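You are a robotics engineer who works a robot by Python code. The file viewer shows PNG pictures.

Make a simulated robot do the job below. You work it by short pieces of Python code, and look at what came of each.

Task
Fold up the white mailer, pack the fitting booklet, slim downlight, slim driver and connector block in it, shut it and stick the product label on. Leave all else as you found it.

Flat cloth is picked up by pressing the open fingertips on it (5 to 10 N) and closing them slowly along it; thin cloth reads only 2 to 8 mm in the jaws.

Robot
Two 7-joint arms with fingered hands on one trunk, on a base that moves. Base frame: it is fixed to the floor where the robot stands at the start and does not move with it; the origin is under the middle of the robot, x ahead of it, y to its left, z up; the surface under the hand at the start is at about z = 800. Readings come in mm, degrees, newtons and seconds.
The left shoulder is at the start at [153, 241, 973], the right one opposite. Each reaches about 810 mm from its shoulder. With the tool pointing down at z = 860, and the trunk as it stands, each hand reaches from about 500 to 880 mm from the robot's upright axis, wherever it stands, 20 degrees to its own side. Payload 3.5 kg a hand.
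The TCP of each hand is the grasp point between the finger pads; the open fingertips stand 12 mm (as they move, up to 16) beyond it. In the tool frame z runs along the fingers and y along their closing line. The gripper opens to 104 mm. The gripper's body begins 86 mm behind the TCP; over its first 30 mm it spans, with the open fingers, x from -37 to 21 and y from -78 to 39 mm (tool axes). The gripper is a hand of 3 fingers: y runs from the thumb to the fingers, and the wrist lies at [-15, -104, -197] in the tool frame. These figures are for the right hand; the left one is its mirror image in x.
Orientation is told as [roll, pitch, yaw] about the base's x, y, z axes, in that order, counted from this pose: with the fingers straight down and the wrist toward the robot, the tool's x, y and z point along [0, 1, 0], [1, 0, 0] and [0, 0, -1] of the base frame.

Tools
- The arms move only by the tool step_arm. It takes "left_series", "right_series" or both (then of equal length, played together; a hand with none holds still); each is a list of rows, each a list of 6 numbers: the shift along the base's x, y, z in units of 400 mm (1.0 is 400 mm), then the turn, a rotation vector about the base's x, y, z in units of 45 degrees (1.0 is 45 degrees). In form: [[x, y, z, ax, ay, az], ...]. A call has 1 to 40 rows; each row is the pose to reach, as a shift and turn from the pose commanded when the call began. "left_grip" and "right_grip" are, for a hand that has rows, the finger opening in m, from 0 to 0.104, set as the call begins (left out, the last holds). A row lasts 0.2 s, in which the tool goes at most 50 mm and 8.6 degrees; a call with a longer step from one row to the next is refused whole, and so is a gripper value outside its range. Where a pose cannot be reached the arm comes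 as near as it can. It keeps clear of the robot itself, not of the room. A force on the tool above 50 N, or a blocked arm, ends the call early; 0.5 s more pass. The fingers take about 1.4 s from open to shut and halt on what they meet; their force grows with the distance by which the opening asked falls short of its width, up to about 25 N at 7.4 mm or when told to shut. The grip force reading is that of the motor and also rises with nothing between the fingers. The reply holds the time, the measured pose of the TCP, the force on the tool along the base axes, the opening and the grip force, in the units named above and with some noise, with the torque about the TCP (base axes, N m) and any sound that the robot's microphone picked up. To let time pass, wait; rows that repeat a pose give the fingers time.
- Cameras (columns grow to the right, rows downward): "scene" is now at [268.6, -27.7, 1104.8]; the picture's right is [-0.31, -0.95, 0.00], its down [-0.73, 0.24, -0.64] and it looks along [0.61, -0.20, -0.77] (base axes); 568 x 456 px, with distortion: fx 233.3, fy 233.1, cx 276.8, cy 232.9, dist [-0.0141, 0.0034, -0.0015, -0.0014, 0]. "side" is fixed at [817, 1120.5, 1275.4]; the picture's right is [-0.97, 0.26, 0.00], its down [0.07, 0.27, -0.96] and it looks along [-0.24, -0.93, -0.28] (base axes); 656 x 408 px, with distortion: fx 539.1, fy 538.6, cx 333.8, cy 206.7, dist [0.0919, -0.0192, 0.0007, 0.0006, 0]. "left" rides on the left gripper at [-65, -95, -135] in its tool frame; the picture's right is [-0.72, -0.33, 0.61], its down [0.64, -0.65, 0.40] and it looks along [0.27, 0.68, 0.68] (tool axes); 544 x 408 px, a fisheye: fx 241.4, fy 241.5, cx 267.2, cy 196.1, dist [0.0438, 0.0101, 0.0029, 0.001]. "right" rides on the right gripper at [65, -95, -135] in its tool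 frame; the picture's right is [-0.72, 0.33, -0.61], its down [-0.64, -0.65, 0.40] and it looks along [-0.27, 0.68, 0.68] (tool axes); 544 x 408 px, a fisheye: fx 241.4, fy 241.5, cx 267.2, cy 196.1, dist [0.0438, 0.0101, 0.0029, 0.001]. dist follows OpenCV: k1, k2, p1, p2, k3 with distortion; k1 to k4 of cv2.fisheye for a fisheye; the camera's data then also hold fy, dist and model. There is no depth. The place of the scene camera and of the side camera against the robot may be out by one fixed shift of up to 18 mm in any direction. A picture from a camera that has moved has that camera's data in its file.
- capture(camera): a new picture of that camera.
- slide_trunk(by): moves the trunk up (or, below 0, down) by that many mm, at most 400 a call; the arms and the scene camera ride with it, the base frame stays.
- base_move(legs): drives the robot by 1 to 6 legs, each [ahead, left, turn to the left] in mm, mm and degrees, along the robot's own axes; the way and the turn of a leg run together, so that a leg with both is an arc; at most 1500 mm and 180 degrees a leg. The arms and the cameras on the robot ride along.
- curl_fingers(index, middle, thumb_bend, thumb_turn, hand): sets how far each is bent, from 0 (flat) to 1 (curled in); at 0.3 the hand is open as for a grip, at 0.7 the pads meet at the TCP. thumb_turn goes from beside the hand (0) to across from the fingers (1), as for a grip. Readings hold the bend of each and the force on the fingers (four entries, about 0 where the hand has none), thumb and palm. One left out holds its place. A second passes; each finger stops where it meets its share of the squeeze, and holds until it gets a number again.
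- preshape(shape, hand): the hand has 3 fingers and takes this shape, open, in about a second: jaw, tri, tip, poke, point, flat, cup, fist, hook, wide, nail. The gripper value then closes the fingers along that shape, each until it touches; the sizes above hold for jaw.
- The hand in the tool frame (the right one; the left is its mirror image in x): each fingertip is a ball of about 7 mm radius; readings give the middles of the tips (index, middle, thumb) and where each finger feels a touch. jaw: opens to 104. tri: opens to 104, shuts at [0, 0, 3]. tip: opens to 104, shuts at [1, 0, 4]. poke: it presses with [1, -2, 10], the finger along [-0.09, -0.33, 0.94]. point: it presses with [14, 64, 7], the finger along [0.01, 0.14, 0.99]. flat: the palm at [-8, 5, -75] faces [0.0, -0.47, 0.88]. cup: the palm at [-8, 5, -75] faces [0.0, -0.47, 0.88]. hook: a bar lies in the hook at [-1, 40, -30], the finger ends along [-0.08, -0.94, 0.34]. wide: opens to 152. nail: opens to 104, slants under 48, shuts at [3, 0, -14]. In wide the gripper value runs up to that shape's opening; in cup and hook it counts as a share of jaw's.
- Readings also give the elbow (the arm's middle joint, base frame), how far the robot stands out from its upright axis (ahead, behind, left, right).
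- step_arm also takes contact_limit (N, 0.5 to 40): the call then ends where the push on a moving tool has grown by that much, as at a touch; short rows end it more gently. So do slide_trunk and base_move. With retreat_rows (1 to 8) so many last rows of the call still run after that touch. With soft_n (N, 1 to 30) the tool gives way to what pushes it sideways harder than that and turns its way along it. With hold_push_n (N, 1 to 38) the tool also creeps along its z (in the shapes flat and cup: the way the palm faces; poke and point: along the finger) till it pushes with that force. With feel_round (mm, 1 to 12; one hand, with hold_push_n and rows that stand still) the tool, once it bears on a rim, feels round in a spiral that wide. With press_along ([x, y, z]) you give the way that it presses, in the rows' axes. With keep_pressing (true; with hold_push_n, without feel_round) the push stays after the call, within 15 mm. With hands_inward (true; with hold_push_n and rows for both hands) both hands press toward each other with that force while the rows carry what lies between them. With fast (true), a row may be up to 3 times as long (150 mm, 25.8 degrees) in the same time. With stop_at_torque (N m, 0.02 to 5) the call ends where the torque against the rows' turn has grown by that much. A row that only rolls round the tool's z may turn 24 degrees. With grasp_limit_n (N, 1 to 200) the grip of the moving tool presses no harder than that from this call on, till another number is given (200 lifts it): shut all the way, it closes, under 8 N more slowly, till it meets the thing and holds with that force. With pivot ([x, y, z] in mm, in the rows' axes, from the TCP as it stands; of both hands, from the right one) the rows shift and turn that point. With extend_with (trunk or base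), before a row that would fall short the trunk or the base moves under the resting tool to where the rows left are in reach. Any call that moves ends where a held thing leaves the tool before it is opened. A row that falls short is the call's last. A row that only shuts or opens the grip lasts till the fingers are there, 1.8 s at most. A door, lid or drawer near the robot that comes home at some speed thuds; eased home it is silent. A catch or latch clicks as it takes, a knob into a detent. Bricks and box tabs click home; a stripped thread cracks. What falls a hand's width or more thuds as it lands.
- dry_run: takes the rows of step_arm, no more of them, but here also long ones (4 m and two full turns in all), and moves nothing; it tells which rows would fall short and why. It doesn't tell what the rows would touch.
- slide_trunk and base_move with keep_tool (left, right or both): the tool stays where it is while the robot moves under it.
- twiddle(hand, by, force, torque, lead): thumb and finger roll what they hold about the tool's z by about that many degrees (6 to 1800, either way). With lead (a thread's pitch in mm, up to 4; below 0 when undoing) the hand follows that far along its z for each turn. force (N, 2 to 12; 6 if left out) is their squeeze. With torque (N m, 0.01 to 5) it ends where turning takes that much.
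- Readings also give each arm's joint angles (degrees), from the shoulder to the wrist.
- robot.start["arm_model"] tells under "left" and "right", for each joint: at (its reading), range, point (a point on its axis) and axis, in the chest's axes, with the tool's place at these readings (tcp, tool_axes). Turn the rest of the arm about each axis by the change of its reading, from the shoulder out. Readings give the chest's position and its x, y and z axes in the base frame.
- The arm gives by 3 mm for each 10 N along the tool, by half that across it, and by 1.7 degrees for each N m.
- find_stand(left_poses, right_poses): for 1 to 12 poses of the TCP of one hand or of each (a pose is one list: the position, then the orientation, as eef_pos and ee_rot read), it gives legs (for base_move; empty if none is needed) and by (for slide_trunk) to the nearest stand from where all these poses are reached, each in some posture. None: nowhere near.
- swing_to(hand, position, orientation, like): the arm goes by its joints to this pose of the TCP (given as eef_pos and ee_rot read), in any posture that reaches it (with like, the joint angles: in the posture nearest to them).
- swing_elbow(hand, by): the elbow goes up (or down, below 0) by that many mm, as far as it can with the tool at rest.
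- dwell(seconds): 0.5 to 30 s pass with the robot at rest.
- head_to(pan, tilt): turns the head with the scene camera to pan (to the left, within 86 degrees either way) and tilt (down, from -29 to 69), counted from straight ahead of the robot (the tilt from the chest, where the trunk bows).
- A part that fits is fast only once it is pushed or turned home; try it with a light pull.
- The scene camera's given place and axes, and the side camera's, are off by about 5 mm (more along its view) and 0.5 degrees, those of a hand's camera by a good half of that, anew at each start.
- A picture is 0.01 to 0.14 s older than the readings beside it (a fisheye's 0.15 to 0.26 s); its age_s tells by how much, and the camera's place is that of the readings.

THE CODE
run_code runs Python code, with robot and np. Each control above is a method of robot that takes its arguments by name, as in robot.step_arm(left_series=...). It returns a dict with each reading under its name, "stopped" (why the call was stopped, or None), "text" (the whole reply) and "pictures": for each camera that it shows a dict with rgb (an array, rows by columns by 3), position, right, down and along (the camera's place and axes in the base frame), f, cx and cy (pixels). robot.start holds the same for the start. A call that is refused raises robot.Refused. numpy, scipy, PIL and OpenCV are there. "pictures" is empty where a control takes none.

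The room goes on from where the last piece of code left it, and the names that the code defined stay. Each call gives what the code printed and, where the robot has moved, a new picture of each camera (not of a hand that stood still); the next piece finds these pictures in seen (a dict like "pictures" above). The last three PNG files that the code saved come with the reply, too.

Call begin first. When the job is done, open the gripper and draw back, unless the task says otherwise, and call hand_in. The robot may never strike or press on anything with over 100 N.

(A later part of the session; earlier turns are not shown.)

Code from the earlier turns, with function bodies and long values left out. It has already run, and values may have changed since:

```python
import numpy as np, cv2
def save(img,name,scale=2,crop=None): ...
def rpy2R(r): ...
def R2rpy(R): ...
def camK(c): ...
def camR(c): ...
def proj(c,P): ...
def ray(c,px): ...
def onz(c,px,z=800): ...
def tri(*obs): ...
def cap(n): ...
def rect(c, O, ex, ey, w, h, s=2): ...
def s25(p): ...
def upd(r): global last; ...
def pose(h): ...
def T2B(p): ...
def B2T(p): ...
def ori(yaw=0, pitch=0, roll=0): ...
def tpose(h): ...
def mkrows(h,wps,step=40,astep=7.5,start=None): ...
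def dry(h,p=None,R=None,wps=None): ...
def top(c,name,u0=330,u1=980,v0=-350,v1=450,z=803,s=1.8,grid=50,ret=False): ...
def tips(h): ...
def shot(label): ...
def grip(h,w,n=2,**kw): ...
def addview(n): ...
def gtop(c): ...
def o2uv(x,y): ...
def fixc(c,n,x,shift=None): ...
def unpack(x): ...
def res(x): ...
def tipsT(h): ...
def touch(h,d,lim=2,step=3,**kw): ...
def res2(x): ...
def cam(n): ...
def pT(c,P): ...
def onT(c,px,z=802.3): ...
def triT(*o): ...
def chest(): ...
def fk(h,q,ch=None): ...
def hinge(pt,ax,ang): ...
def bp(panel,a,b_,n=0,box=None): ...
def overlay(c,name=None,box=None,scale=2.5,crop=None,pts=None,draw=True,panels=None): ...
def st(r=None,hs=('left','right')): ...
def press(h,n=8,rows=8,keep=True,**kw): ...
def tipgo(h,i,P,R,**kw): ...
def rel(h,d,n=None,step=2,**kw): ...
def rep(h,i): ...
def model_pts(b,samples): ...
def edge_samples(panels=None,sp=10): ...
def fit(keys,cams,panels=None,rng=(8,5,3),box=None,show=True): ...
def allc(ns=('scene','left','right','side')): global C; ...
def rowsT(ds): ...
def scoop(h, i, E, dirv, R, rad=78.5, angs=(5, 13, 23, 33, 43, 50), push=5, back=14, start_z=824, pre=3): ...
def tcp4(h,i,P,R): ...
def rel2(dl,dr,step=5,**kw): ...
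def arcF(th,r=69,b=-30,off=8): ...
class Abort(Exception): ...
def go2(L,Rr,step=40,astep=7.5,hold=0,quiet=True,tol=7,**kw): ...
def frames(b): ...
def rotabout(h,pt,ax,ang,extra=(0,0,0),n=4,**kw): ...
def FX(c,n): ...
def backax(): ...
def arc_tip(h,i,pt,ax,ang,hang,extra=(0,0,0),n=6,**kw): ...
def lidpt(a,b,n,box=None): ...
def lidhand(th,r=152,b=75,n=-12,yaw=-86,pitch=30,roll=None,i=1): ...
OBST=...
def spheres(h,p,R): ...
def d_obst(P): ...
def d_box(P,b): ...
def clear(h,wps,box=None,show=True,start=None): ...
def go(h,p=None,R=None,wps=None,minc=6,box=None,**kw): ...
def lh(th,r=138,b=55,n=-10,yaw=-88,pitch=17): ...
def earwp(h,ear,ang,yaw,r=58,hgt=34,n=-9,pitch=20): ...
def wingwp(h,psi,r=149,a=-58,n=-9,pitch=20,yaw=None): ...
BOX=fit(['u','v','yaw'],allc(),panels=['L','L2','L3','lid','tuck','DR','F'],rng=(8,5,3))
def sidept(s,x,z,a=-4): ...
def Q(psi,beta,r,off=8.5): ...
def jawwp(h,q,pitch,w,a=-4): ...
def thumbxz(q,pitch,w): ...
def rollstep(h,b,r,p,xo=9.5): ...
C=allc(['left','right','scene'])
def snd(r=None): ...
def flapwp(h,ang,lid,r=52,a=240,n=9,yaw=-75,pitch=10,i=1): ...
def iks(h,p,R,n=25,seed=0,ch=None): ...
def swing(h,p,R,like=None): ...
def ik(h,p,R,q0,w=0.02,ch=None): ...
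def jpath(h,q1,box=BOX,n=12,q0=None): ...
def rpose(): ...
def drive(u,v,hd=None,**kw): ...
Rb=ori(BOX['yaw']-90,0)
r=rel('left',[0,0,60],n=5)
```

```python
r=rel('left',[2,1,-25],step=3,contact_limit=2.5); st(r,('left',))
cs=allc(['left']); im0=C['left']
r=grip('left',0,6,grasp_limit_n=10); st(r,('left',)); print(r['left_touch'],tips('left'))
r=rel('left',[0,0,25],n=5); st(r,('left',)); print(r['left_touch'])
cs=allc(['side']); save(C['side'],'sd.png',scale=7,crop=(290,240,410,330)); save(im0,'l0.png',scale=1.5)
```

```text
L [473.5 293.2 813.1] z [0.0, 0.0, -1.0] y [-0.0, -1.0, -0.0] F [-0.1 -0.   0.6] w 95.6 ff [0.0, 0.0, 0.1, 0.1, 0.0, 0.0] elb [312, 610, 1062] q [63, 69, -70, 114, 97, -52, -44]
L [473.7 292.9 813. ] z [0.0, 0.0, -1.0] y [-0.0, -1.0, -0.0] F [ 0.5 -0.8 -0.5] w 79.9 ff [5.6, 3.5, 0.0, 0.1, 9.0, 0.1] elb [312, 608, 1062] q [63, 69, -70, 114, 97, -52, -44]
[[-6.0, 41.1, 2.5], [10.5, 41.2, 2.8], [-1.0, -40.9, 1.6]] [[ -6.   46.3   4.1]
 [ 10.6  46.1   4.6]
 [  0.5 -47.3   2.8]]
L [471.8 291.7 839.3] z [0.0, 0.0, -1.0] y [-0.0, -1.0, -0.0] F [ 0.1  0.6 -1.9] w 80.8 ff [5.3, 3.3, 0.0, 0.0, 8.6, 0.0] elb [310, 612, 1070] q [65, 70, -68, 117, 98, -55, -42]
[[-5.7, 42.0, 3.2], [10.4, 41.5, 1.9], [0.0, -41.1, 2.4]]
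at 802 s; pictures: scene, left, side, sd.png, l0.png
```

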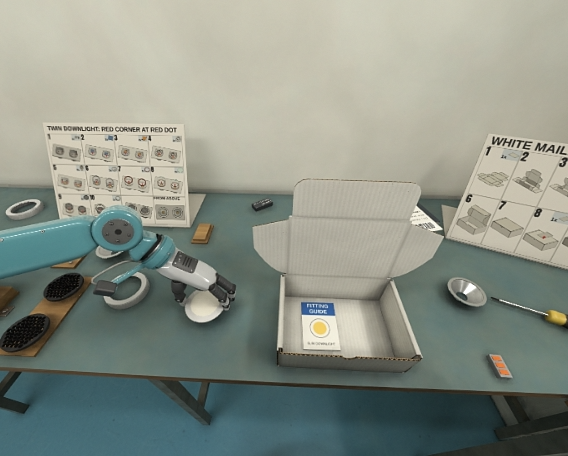

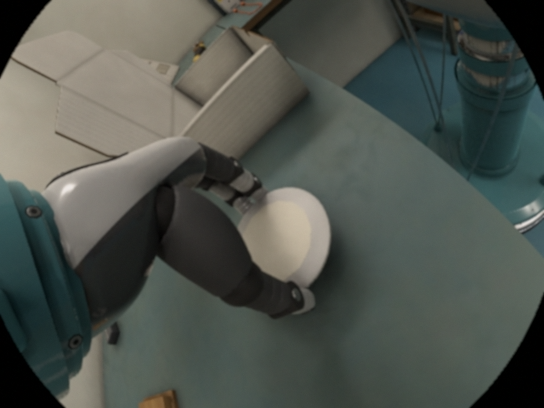

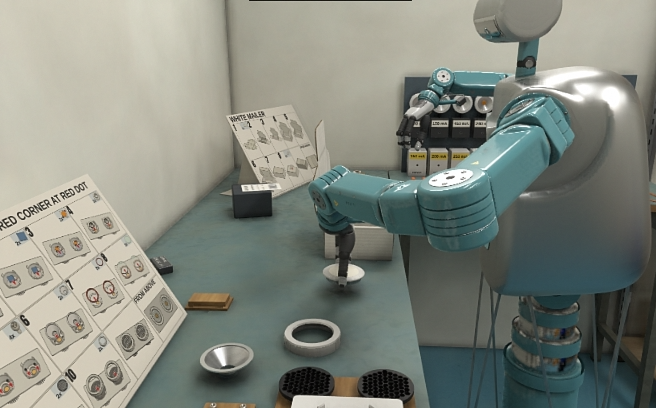

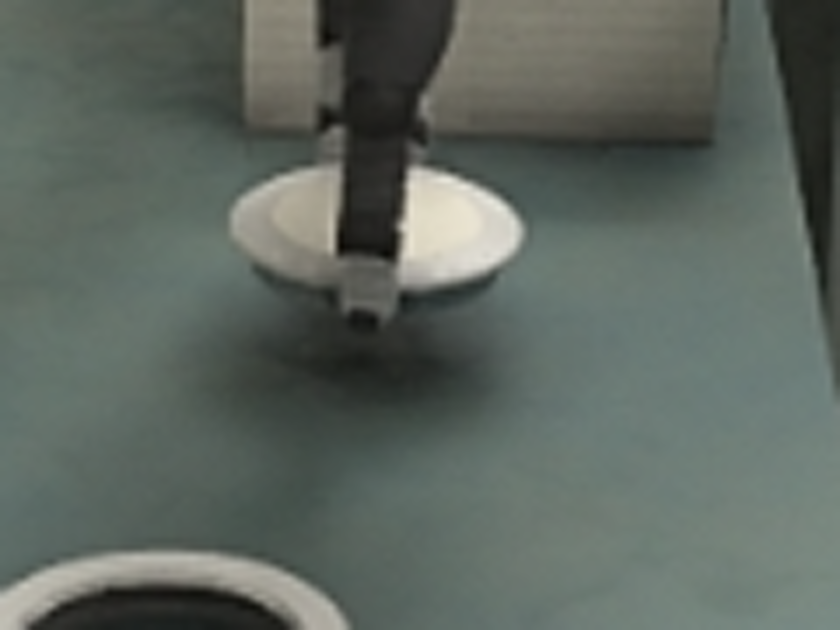

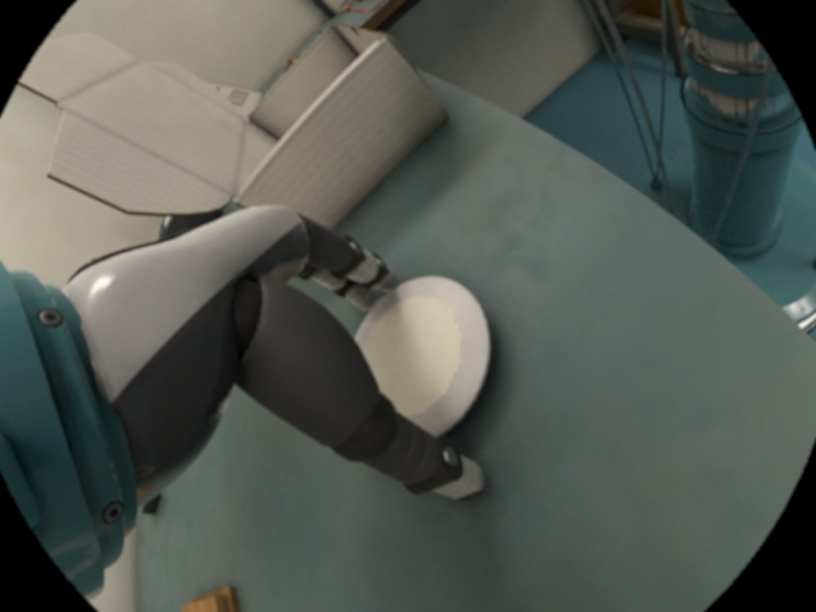

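```python
go('left',wps=[([450,285,925],Rb),([442,150,930],Rb),([445,46,925],Rb)],step=20,box=BOX,quiet=False)
go('left',wps=[([445,46,845],Rb)],step=14,box=BOX,quiet=False)
r=go('left',wps=[([445,46,817],Rb)],step=2.5,box=BOX,contact_limit=2.5,quiet=False,minc=2)
r=grip('left',92,4,grasp_limit_n=200); st(r,('left',))
cs=allc(); top(C['scene'],'t.png',330,560,-130,170,z=815,s=3.5,grid=20)
```

```text
L [444.4  46.3 925.6] z [-0.01, 0.0, -1.0] y [-0.01, -1.0, -0.0] F [-0.2 -0.3 -0.2] w 79.1 ff [6.6, 2.0, 0.0, 0.0, 8.5, 0.0] elb [435, 422, 1064] q [86, 28, -74, 109, 80, -66, 1]
L [444.4  46.  842.9] z [0.0, -0.01, -1.0] y [-0.01, -1.0, 0.01] F [ 0.4  0.7 -0.8] w 79.5 ff [6.4, 1.9, 0.1, 0.1, 8.3, 0.1] elb [423, 426, 1023] q [77, 28, -79, 107, 71, -58, -3]
STOPPED: stopped in row 11 (left hand): the force on the tool changed by as much as was asked; the commanded pose now lies on the row's line, as far along as the tool go
L [446.5  46.1 819.6] z [0.0, 0.01, -1.0] y [-0.01, -1.0, -0.01] F [0.4 0.3 1.2] w 80.7 ff [5.7, 2.5, 0.0, 0.0, 7.9, 0.0] elb [419, 428, 1012] q [75, 28, -80, 105, 70, -57, -4]
L [446.6  46.1 819.5] z [0.0, 0.0, -1.0] y [-0.01, -1.0, -0.0] F [ 0.1 -0.2 -0.5] w 93.4 ff [0.1, 0.0, 0.1, 0.0, 0.0, 0.0] elb [419, 428, 1012] q [75, 28, -80, 105, 70, -56, -4]
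at 812 s; pictures: scene, left, side, t.png
```

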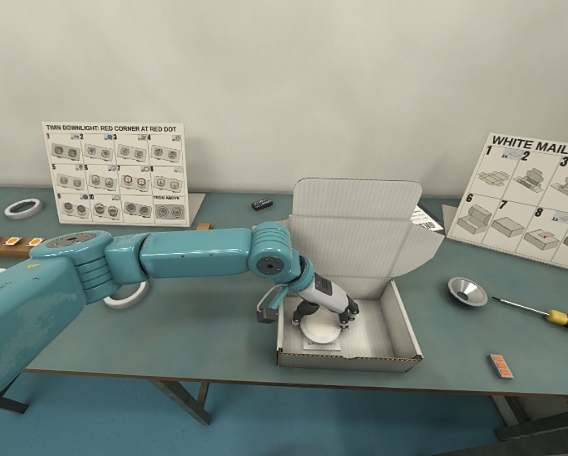

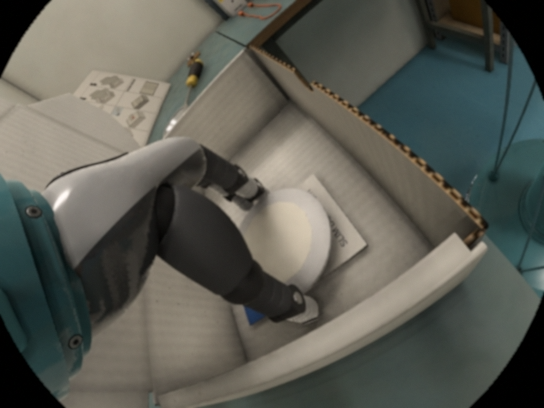

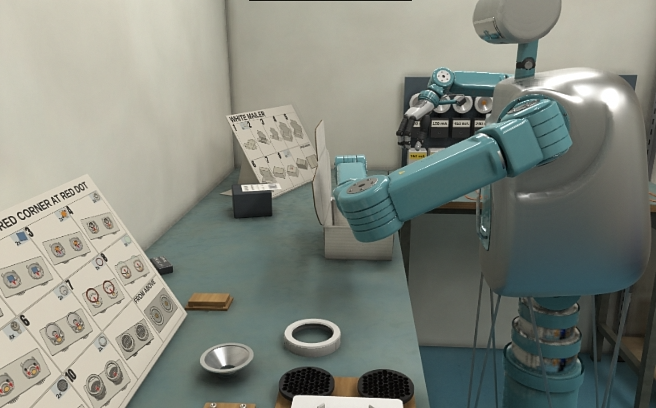

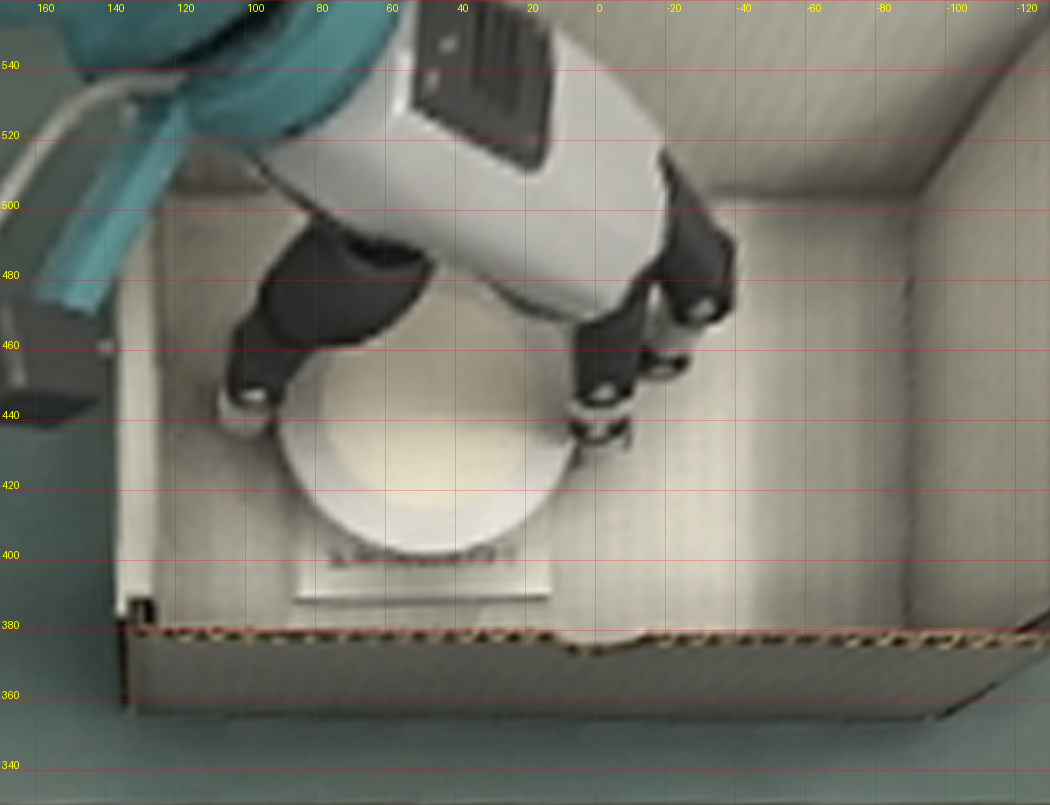

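```python
grip('left',98,3)
r=rel('left',[0,0,30],n=6); p,R=tpose('left')
go('left',wps=[(p+[0,0,85],R),([440,200,940],Rb),([450,360,990],ori(-50,5))],step=25,box=BOX,quiet=False,minc=2)
drive(85,140)
go('left',wps=[([680,330,960],ori(-10,15))],step=25,box=BOX,quiet=False,grip=60)
cs=allc()
top(C['left'],'t2.png',800,950,140,290,z=816,s=6,grid=10)
top(C['scene'],'t.png',800,950,140,290,z=816,s=6,grid=10)
top(C['side'],'t3.png',800,950,140,290,z=816,s=6,grid=10)
```

```text
L [449.3 360.4 992.4] z [0.06, -0.07, -1.0] y [0.64, -0.76, 0.09] F [ 0.4  0.1 -0.2] w 95.4 ff [0.0, 0.0, 0.0, 0.1, 0.1, 0.0] elb [190, 665, 1163] q [76, 100, -56, 139, 98, -51, 2]
robot [ 84.5 142.1 -12.1]
L [525.9 351.5 990.6] z [0.06, -0.07, -1.0] y [0.64, -0.76, 0.09] F [ 1.2  0.5 -0.1] w 95.4 ff [0.0, 0.1, 0.1, 0.1, 0.0, 0.0] elb [265, 655, 1161] q [76, 100, -56, 139, 98, -51, 2]
R [ 367.  -286.2  997.3] z [0.12, 0.13, -0.98] y [0.7, 0.7, 0.18] F [ 0.8 -0.3  0.7] w 33.2 ff [0.1, 0.0, 0.0, 0.0, 0.0, 0.0] elb [4, -392, 1152] q [89, 107, -72, 124, 130, -59, -48]
L [679.9 328.6 961.3] z [0.26, -0.05, -0.97] y [0.95, -0.16, 0.26] F [ 0.3  0.1 -0.5] w 60.4 ff [0.0, 0.0, 0.0, 0.0, 0.0, 0.0] elb [389, 603, 1087] q [71, 72, -57, 127, 42, -69, 60]
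at 823 s; pictures: scene, right, left, side, t2.png, t.png, t3.png
```

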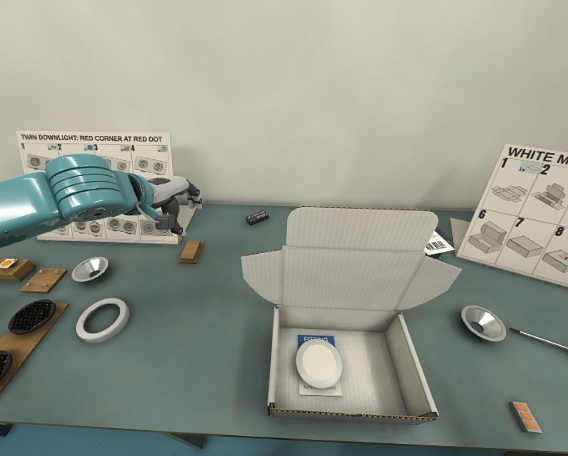

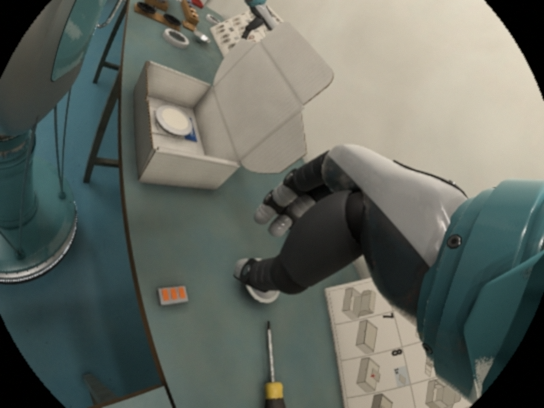

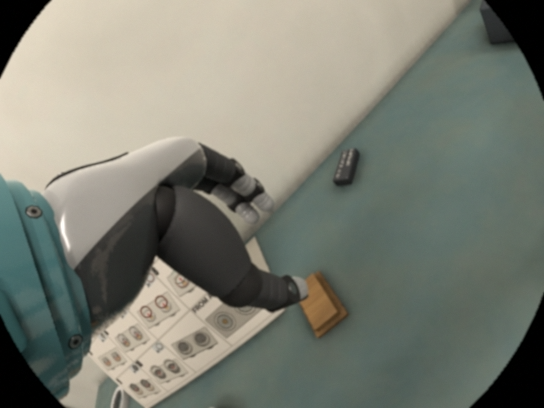

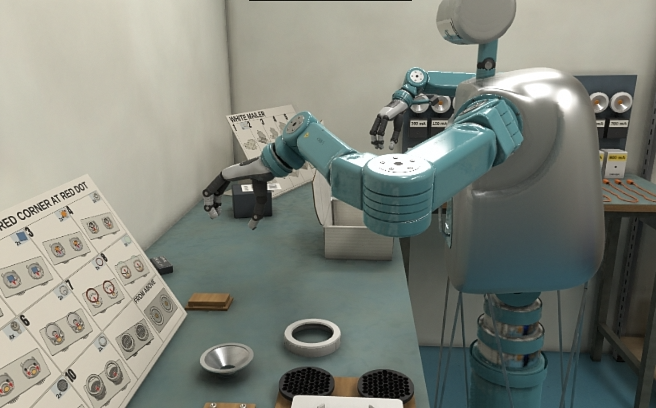

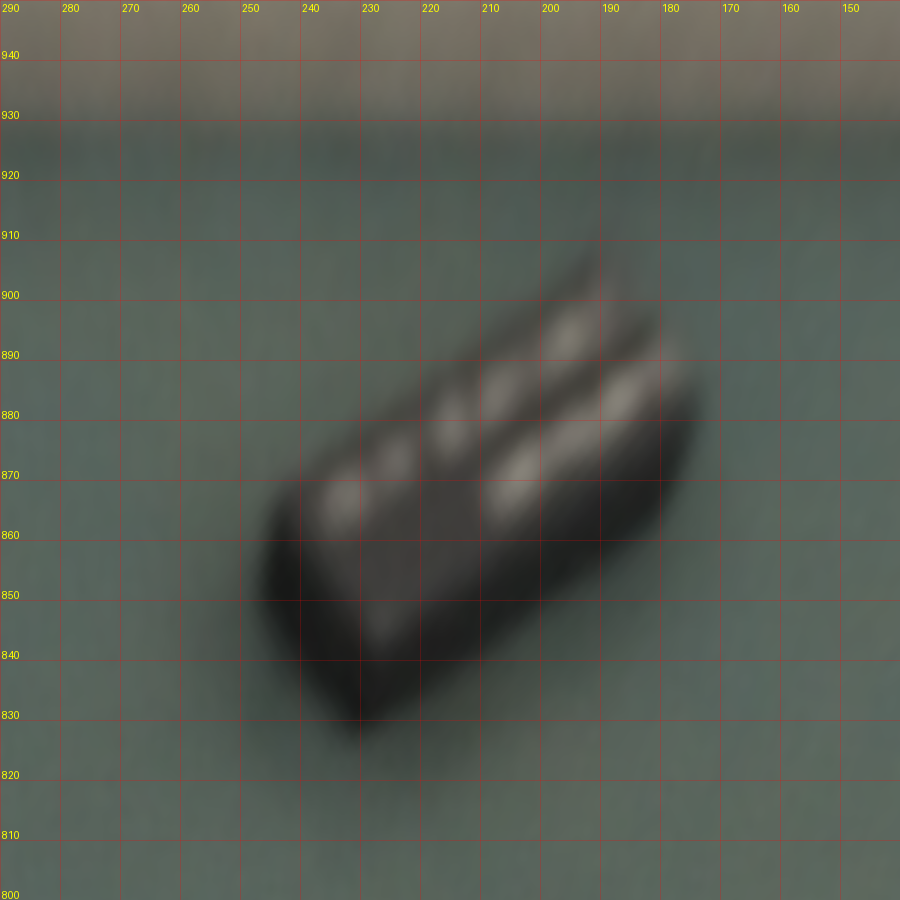

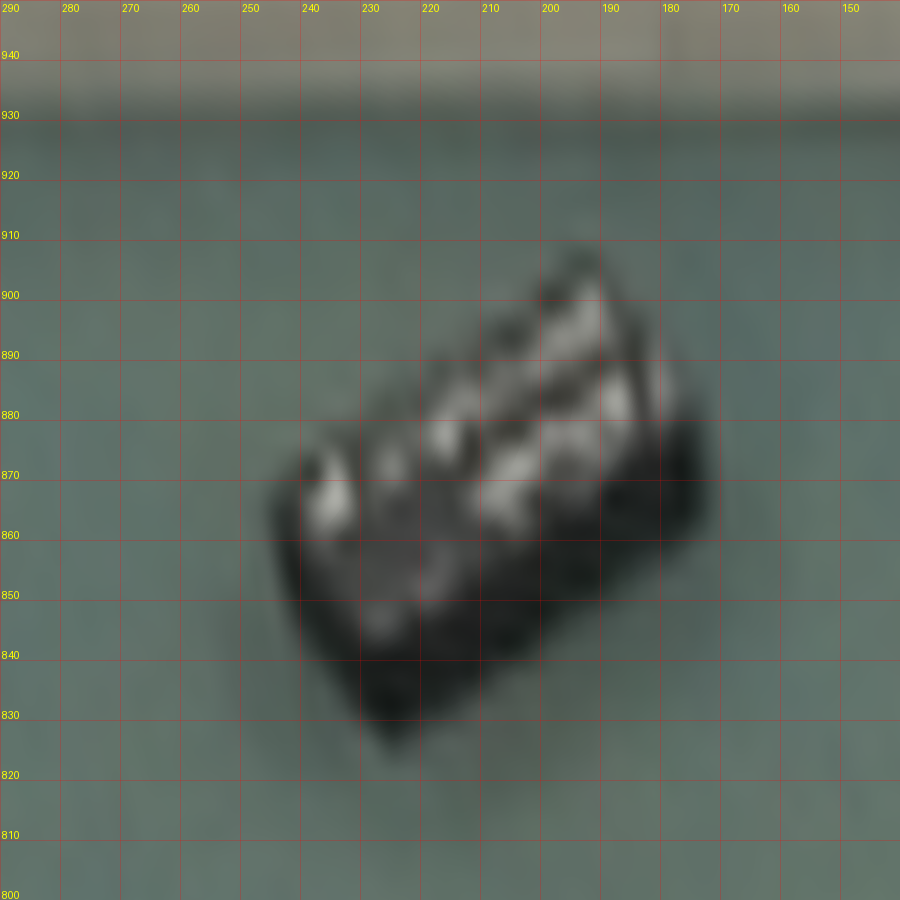

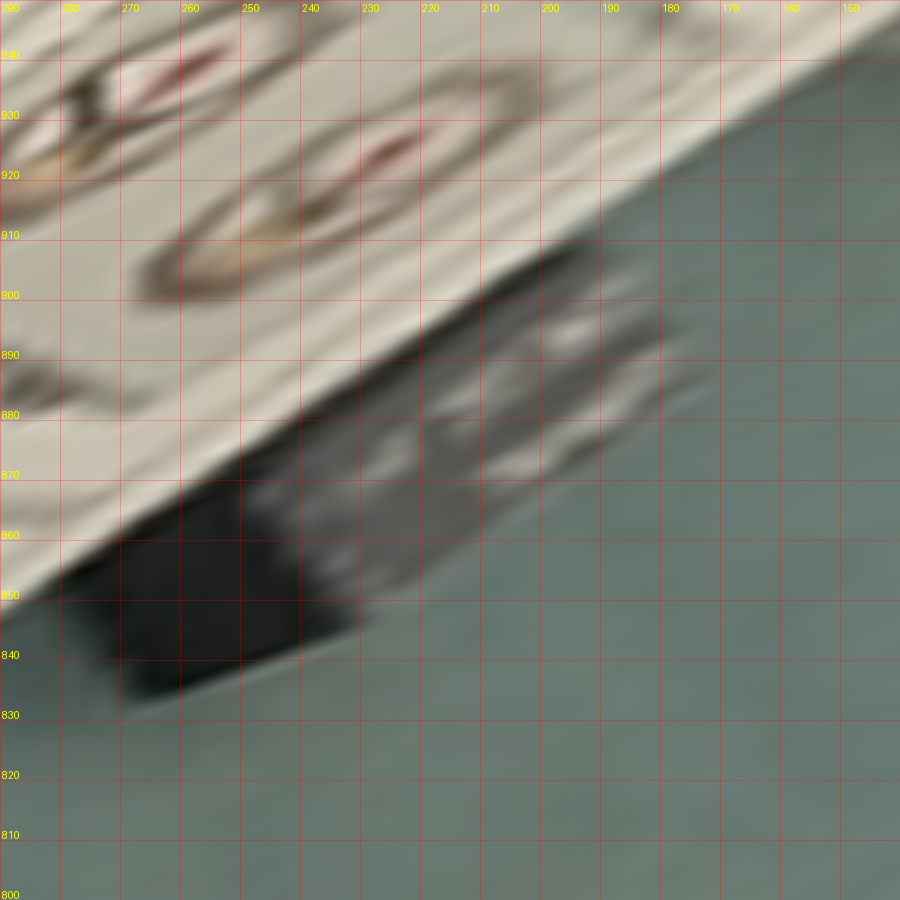

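```python
c=C['side']; o=B2T(c['position'])
for px in [(451,270),(453,150)]:
    d=onT(c,px,700)[0]-o; print([np.round(o+d*(v-o[1])/d[1]).tolist() for v in (140,250)])
cp,cR=chest(); ch=(cp+[60,0,0],cR)
Gd=(np.array([875.5,209,813.]),ori(-54,0))
for o_ in iks('left',*Gd,n=20,ch=ch)[:6]: print(o_)
print(clear('left',[Gd],box=BOX,start=Gd,show=False))
```

```text
[[226.0, 140.0, 783.0], [245.0, 250.0, 829.0]]
[[239.0, 140.0, 1063.0], [257.0, 250.0, 1083.0]]
(42, [78, 25, -61, 44, 82, -56, -34], [566, 402, 1035])
(42, [73, 21, -41, 44, 66, -62, -37], [560, 388, 1014])
(41, [71, 18, -33, 44, 59, -65, -38], [557, 380, 1007])
(40, [70, 17, -28, 44, 55, -67, -40], [556, 373, 1002])
(35, [68, 12, -15, 44, 44, -71, -43], [552, 357, 994])
(28, [89, 27, -92, 44, -71, 45, 144], [575, 409, 1073])
[(('palm2', 'wall'), np.float64(42.38607949957543)), (('palm2', 'driver'), np.float64(56.0)), (('palm', 'wall'), np.float64(57.48585110918964))]
at 823 s; pictures: none, as the robot has not moved
```

```python
drive(140,140)
go('left',wps=[([800,270,940],ori(-40,5)),([868,213,880],ori(-54,0))],step=20,box=BOX,quiet=False,grip=88)
cs=allc()
top(C['left'],'t2.png',800,950,140,290,z=815.5,s=6,grid=10)
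top(C['scene'],'t.png',800,950,140,290,z=815.5,s=6,grid=10)
```

```text
robot [141.7 140.1 -12.1]
L [735.2 326.3 961.4] z [0.26, -0.05, -0.97] y [0.95, -0.16, 0.26] F [-0.4 -0.8 -0.1] w 60.4 ff [0.0, 0.0, 0.0, 0.0, 0.0, 0.1] elb [445, 604, 1087] q [71, 72, -57, 128, 42, -69, 60]
R [ 423.8 -288.4  997.7] z [0.12, 0.13, -0.98] y [0.69, 0.7, 0.18] F [ 0.2 -0.8  0.2] w 33.2 ff [0.0, 0.1, 0.0, 0.1, 0.0, 0.1] elb [59, -389, 1152] q [89, 107, -72, 124, 130, -59, -48]
L [868.8 212.1 880.4] z [0.0, -0.0, -1.0] y [0.59, -0.81, 0.0] F [ 1.  -0.5 -1.2] w 88.0 ff [0.1, 0.1, 0.1, 0.0, 0.0, 0.1] elb [568, 421, 1062] q [83, 30, -61, 53, 81, -62, -27]
at 827 s; pictures: scene, right, left, side, t2.png, t.png
```

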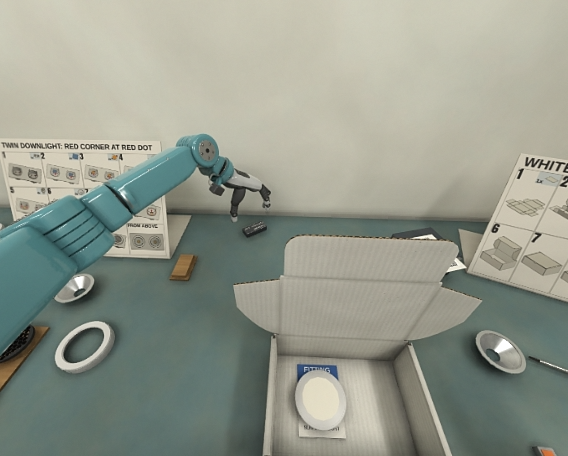

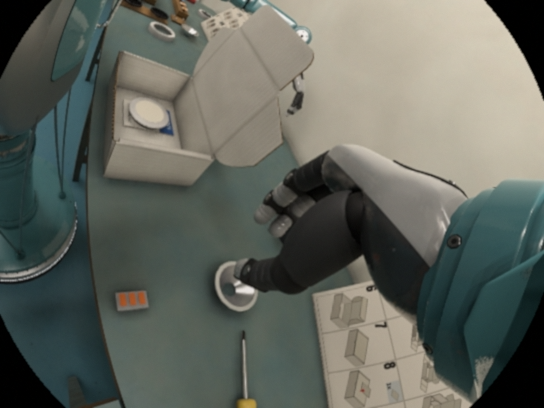

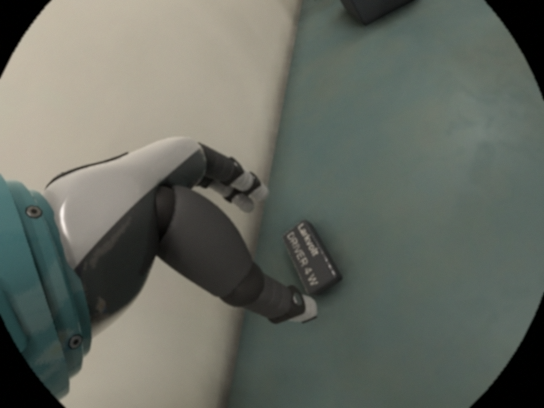

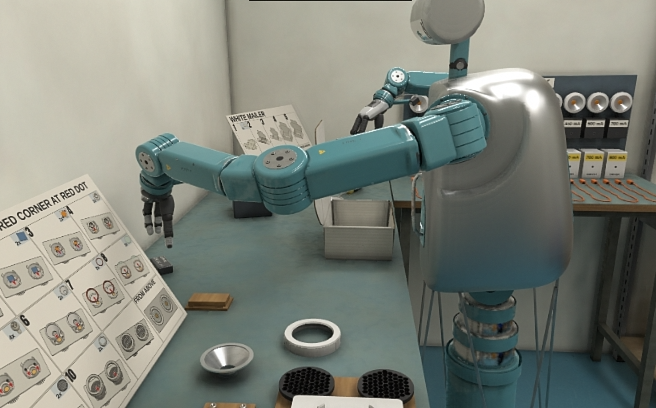

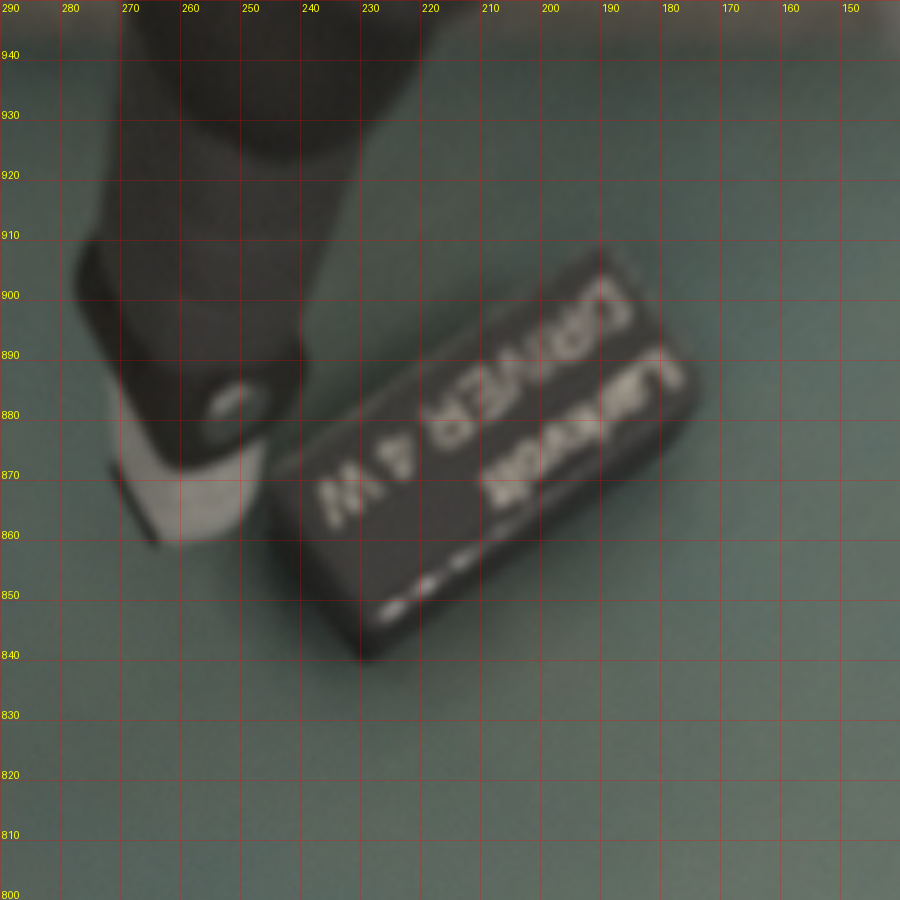

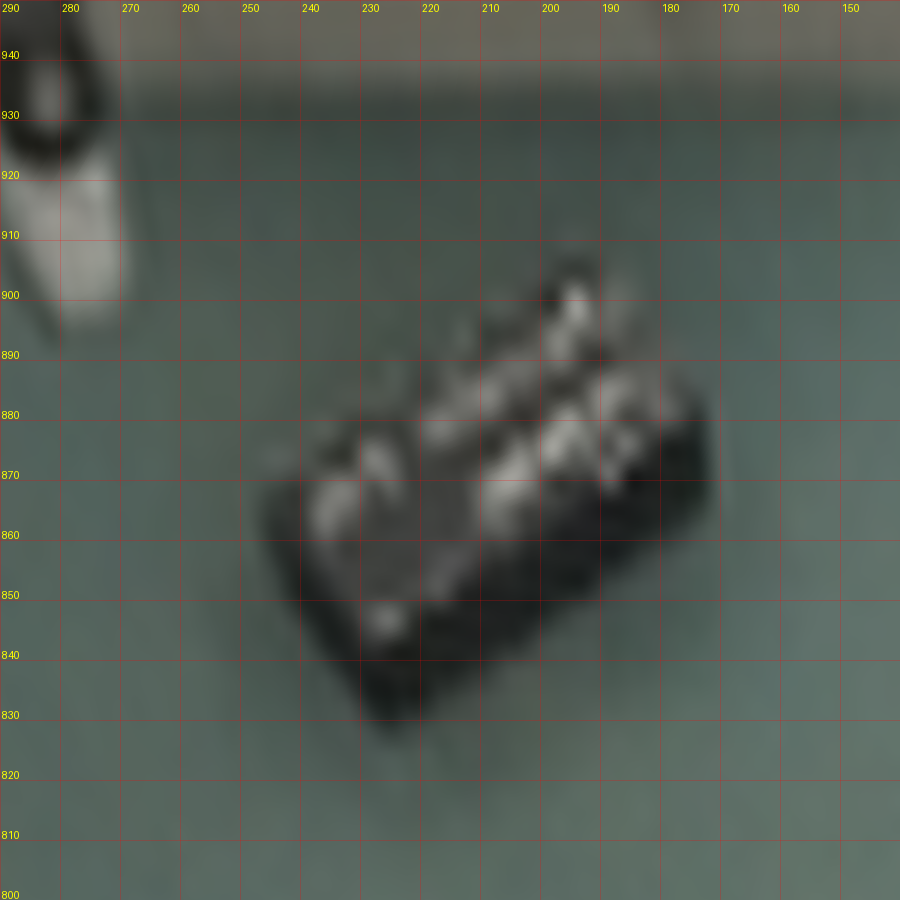

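```python
OBST.pop('driver',None); Rd=ori(-54.3,0)
go('left',wps=[([875.4,207.6,838],Rd)],step=10,box=BOX,quiet=False)
p,R=tpose('left'); r=rel('left',np.array([875.4,207.6,813.5])-p,step=3,contact_limit=2.5); st(r,('left',))
cs=allc(['left']); top(C['left'],'t2.png',800,950,140,290,z=815.5,s=6,grid=10); print(np.round(tipsT('left'),1))
```

```text
L [873.3 208.2 838.5] z [0.0, -0.0, -1.0] y [0.58, -0.81, 0.01] F [-0.4  0.4  0.6] w 88.0 ff [0.0, 0.0, 0.1, 0.0, 0.0, 0.0] elb [564, 403, 1044] q [80, 26, -60, 46, 82, -58, -33]
L [877.3 206.4 812.5] z [0.0, -0.0, -1.0] y [0.58, -0.81, 0.0] F [-0.1 -0.3 -0.3] w 88.0 ff [0.0, 0.1, 0.0, 0.0, 0.0, 0.0] elb [565, 388, 1036] q [79, 23, -59, 40, 82, -56, -38]
[[902.5 161.6 809.5]
 [916.4 171.6 808.4]
 [847.  248.6 809.5]]
at 831 s; pictures: scene, left, side, t2.png
```

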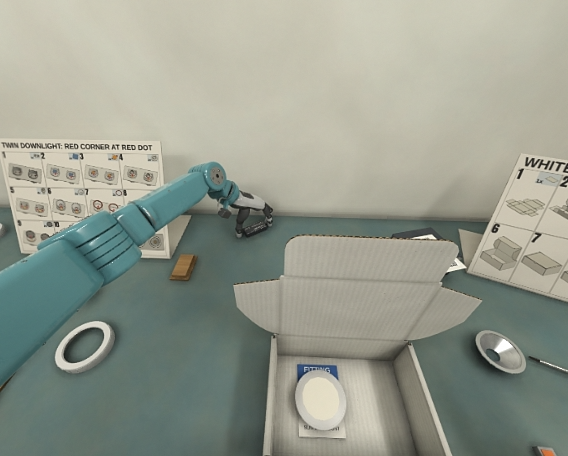

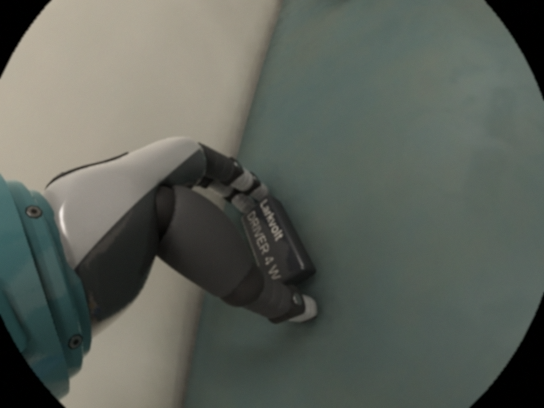

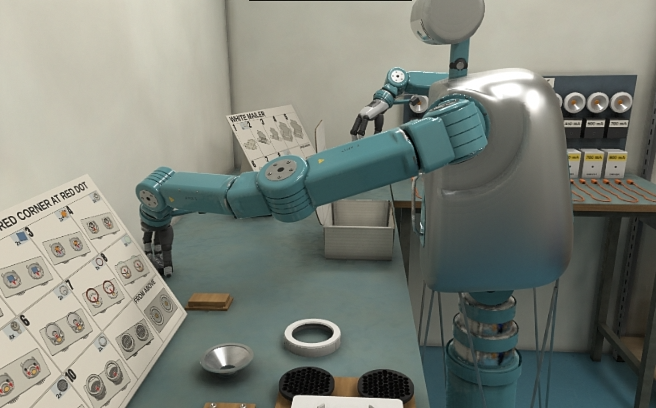

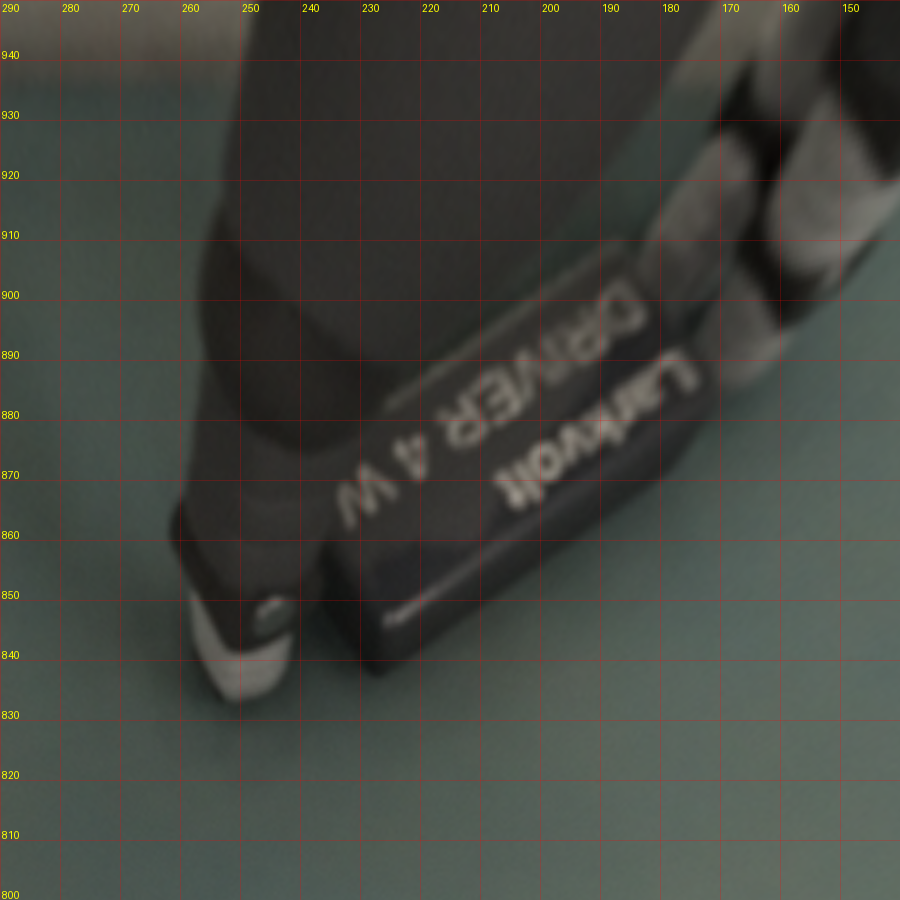

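```python
r=grip('left',0,6,grasp_limit_n=10); st(r,('left',)); print(r['left_touch'],tips('left'))
r=rel('left',[-3,3,30],n=5); st(r,('left',))
assert r['left_grip_width']>50
go('left',wps=[([800,280,930],ori(-50,0)),([640,370,950],ori(-50,0))],step=22,box=BOX,quiet=False)
drive(-40,60)
cs=allc(); overlay(C['scene'],'s.png',box=BOX,scale=2);
```

```text
L [877.5 206.7 813. ] z [0.0, -0.0, -1.0] y [0.58, -0.81, 0.0] F [-0.2 -0.3  1.1] w 66.7 ff [5.2, 4.3, 0.1, 0.2, 9.3, 0.0] elb [566, 390, 1036] q [79, 23, -59, 40, 82, -56, -38]
[[-6.1, 34.0, 3.2], [10.9, 34.8, 4.0], [-0.1, -34.6, 3.1]] [[ -5.7  39.2   3.7]
 [ 11.   40.6   3.9]
 [  0.4 -40.    2.9]]
L [873.  210.9 842.8] z [-0.0, -0.0, -1.0] y [0.58, -0.81, -0.0] F [ 0.3 -0.4 -0.1] w 66.7 ff [5.1, 4.2, 0.0, 0.0, 9.3, 0.1] elb [565, 406, 1050] q [81, 26, -62, 45, 83, -59, -33]
L [640.8 369.2 950.1] z [-0.0, 0.0, -1.0] y [0.64, -0.77, -0.0] F [ 1.  -0.4 -0.9] w 65.5 ff [5.3, 4.1, 0.0, 0.0, 9.7, 0.1] elb [375, 644, 1128] q [69, 89, -55, 124, 94, -56, -4]
robot [-40.1  58.  -11.7]
L [457.6 290.4 951.1] z [-0.0, 0.0, -1.0] y [0.64, -0.77, -0.0] F [ 0.  -0.1 -0.4] w 65.5 ff [5.4, 4.2, 0.0, 0.0, 9.5, 0.0] elb [192, 564, 1135] q [69, 89, -55, 124, 94, -57, -4]
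R [ 243.8 -367.7  998. ] z [0.12, 0.13, -0.98] y [0.69, 0.7, 0.18] F [-0.5  0.  -0.1] w 33.2 ff [0.1, 0.1, 0.0, 0.1, 0.0, 0.1] elb [-122, -475, 1154] q [89, 107, -72, 124, 130, -59, -48]
at 840 s; pictures: scene, right, left, side, s.png
```

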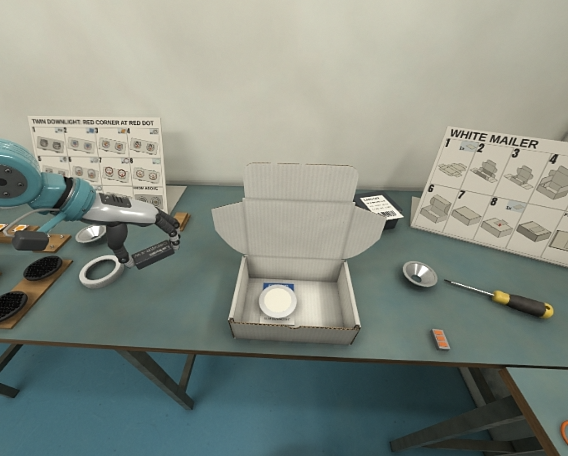

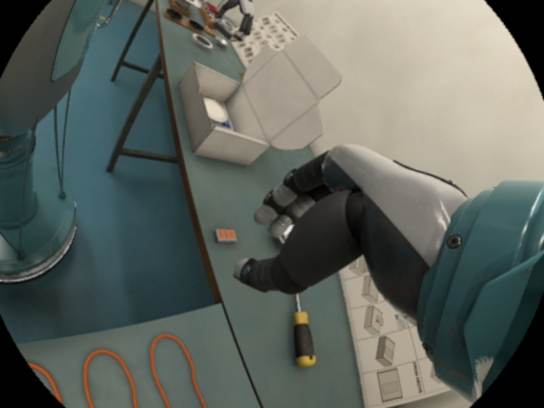

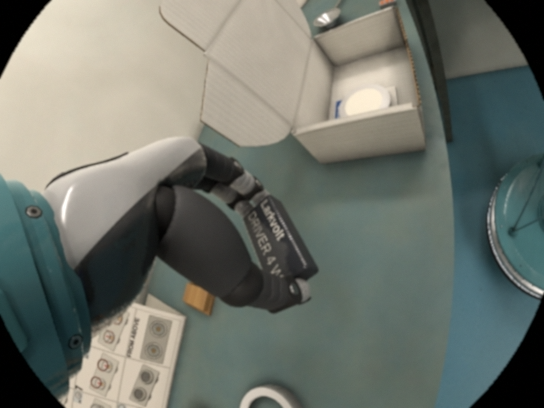

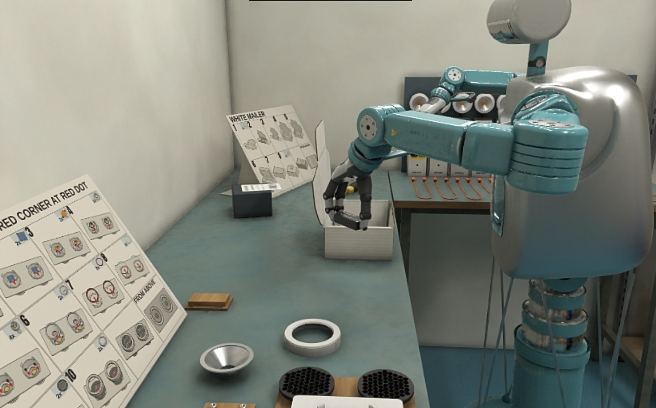

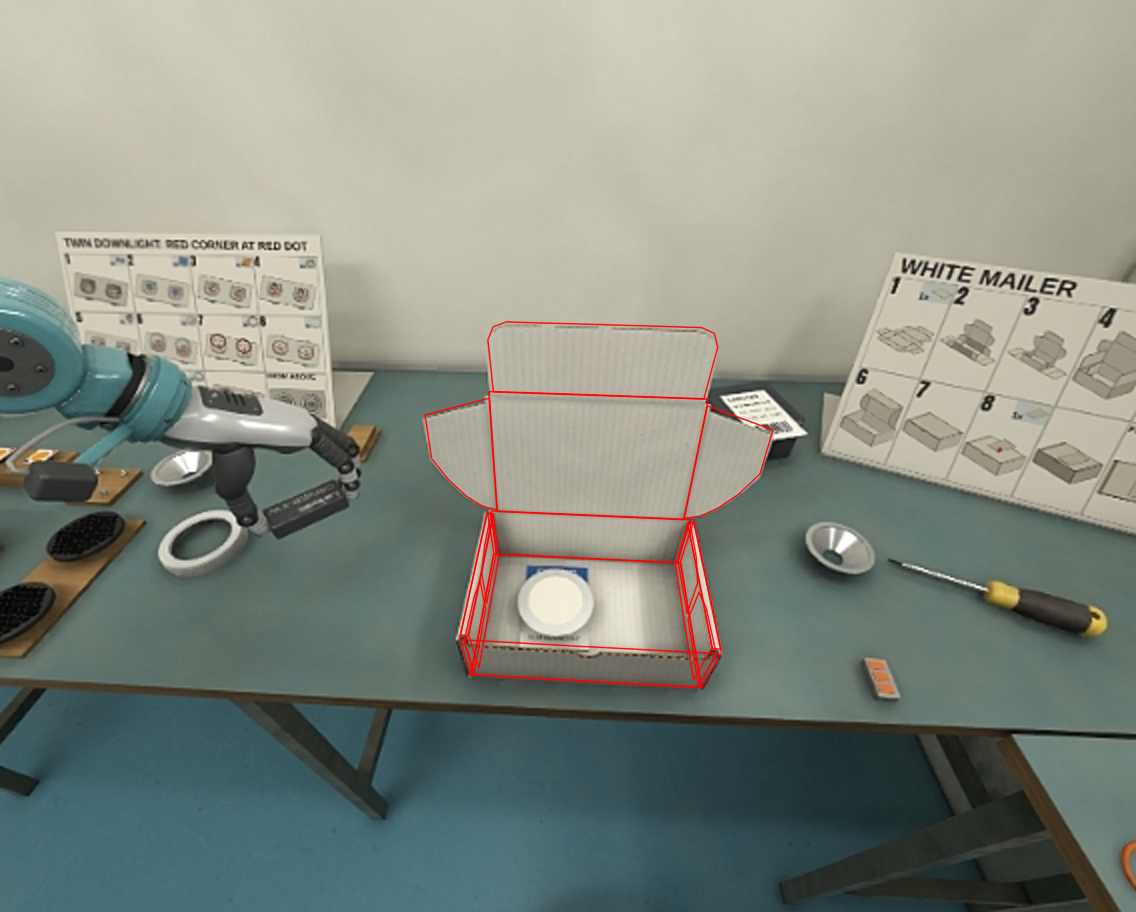

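```python
P=bp('base',-1,-40,0); Rd=ori(-10,0)
go('left',wps=[([430,180,945],ori(-35,0)),([P[0]-5,P[1]+10,940],Rd),([P[0],P[1],905],Rd)],step=22,box=BOX,quiet=False)
print(clear('left',[([P[0],P[1],815],Rd)],box=BOX,show=False))
cs=allc(); overlay(C['left'],'l.png',box=BOX,scale=2); top(C['scene'],'t.png',330,560,-130,170,z=815,s=3.5,grid=20)
```

```text
L [438.2 -24.6 905.8] z [0.0, -0.0, -1.0] y [0.98, -0.18, 0.0] F [-0.1 -0.8 -0.4] w 65.0 ff [5.2, 3.6, 0.0, 0.0, 8.8, 0.0] elb [393, 282, 1068] q [88, 18, -82, 115, 42, -101, 90]
[(('palm', 'box.F'), np.float64(45.243688528013536)), (('palm2', 'box.lid'), np.float64(47.70829485595635)), (('ring', 'box.F'), np.float64(47.85002031311514))]
at 844 s; pictures: scene, left, side, l.png, t.png
```

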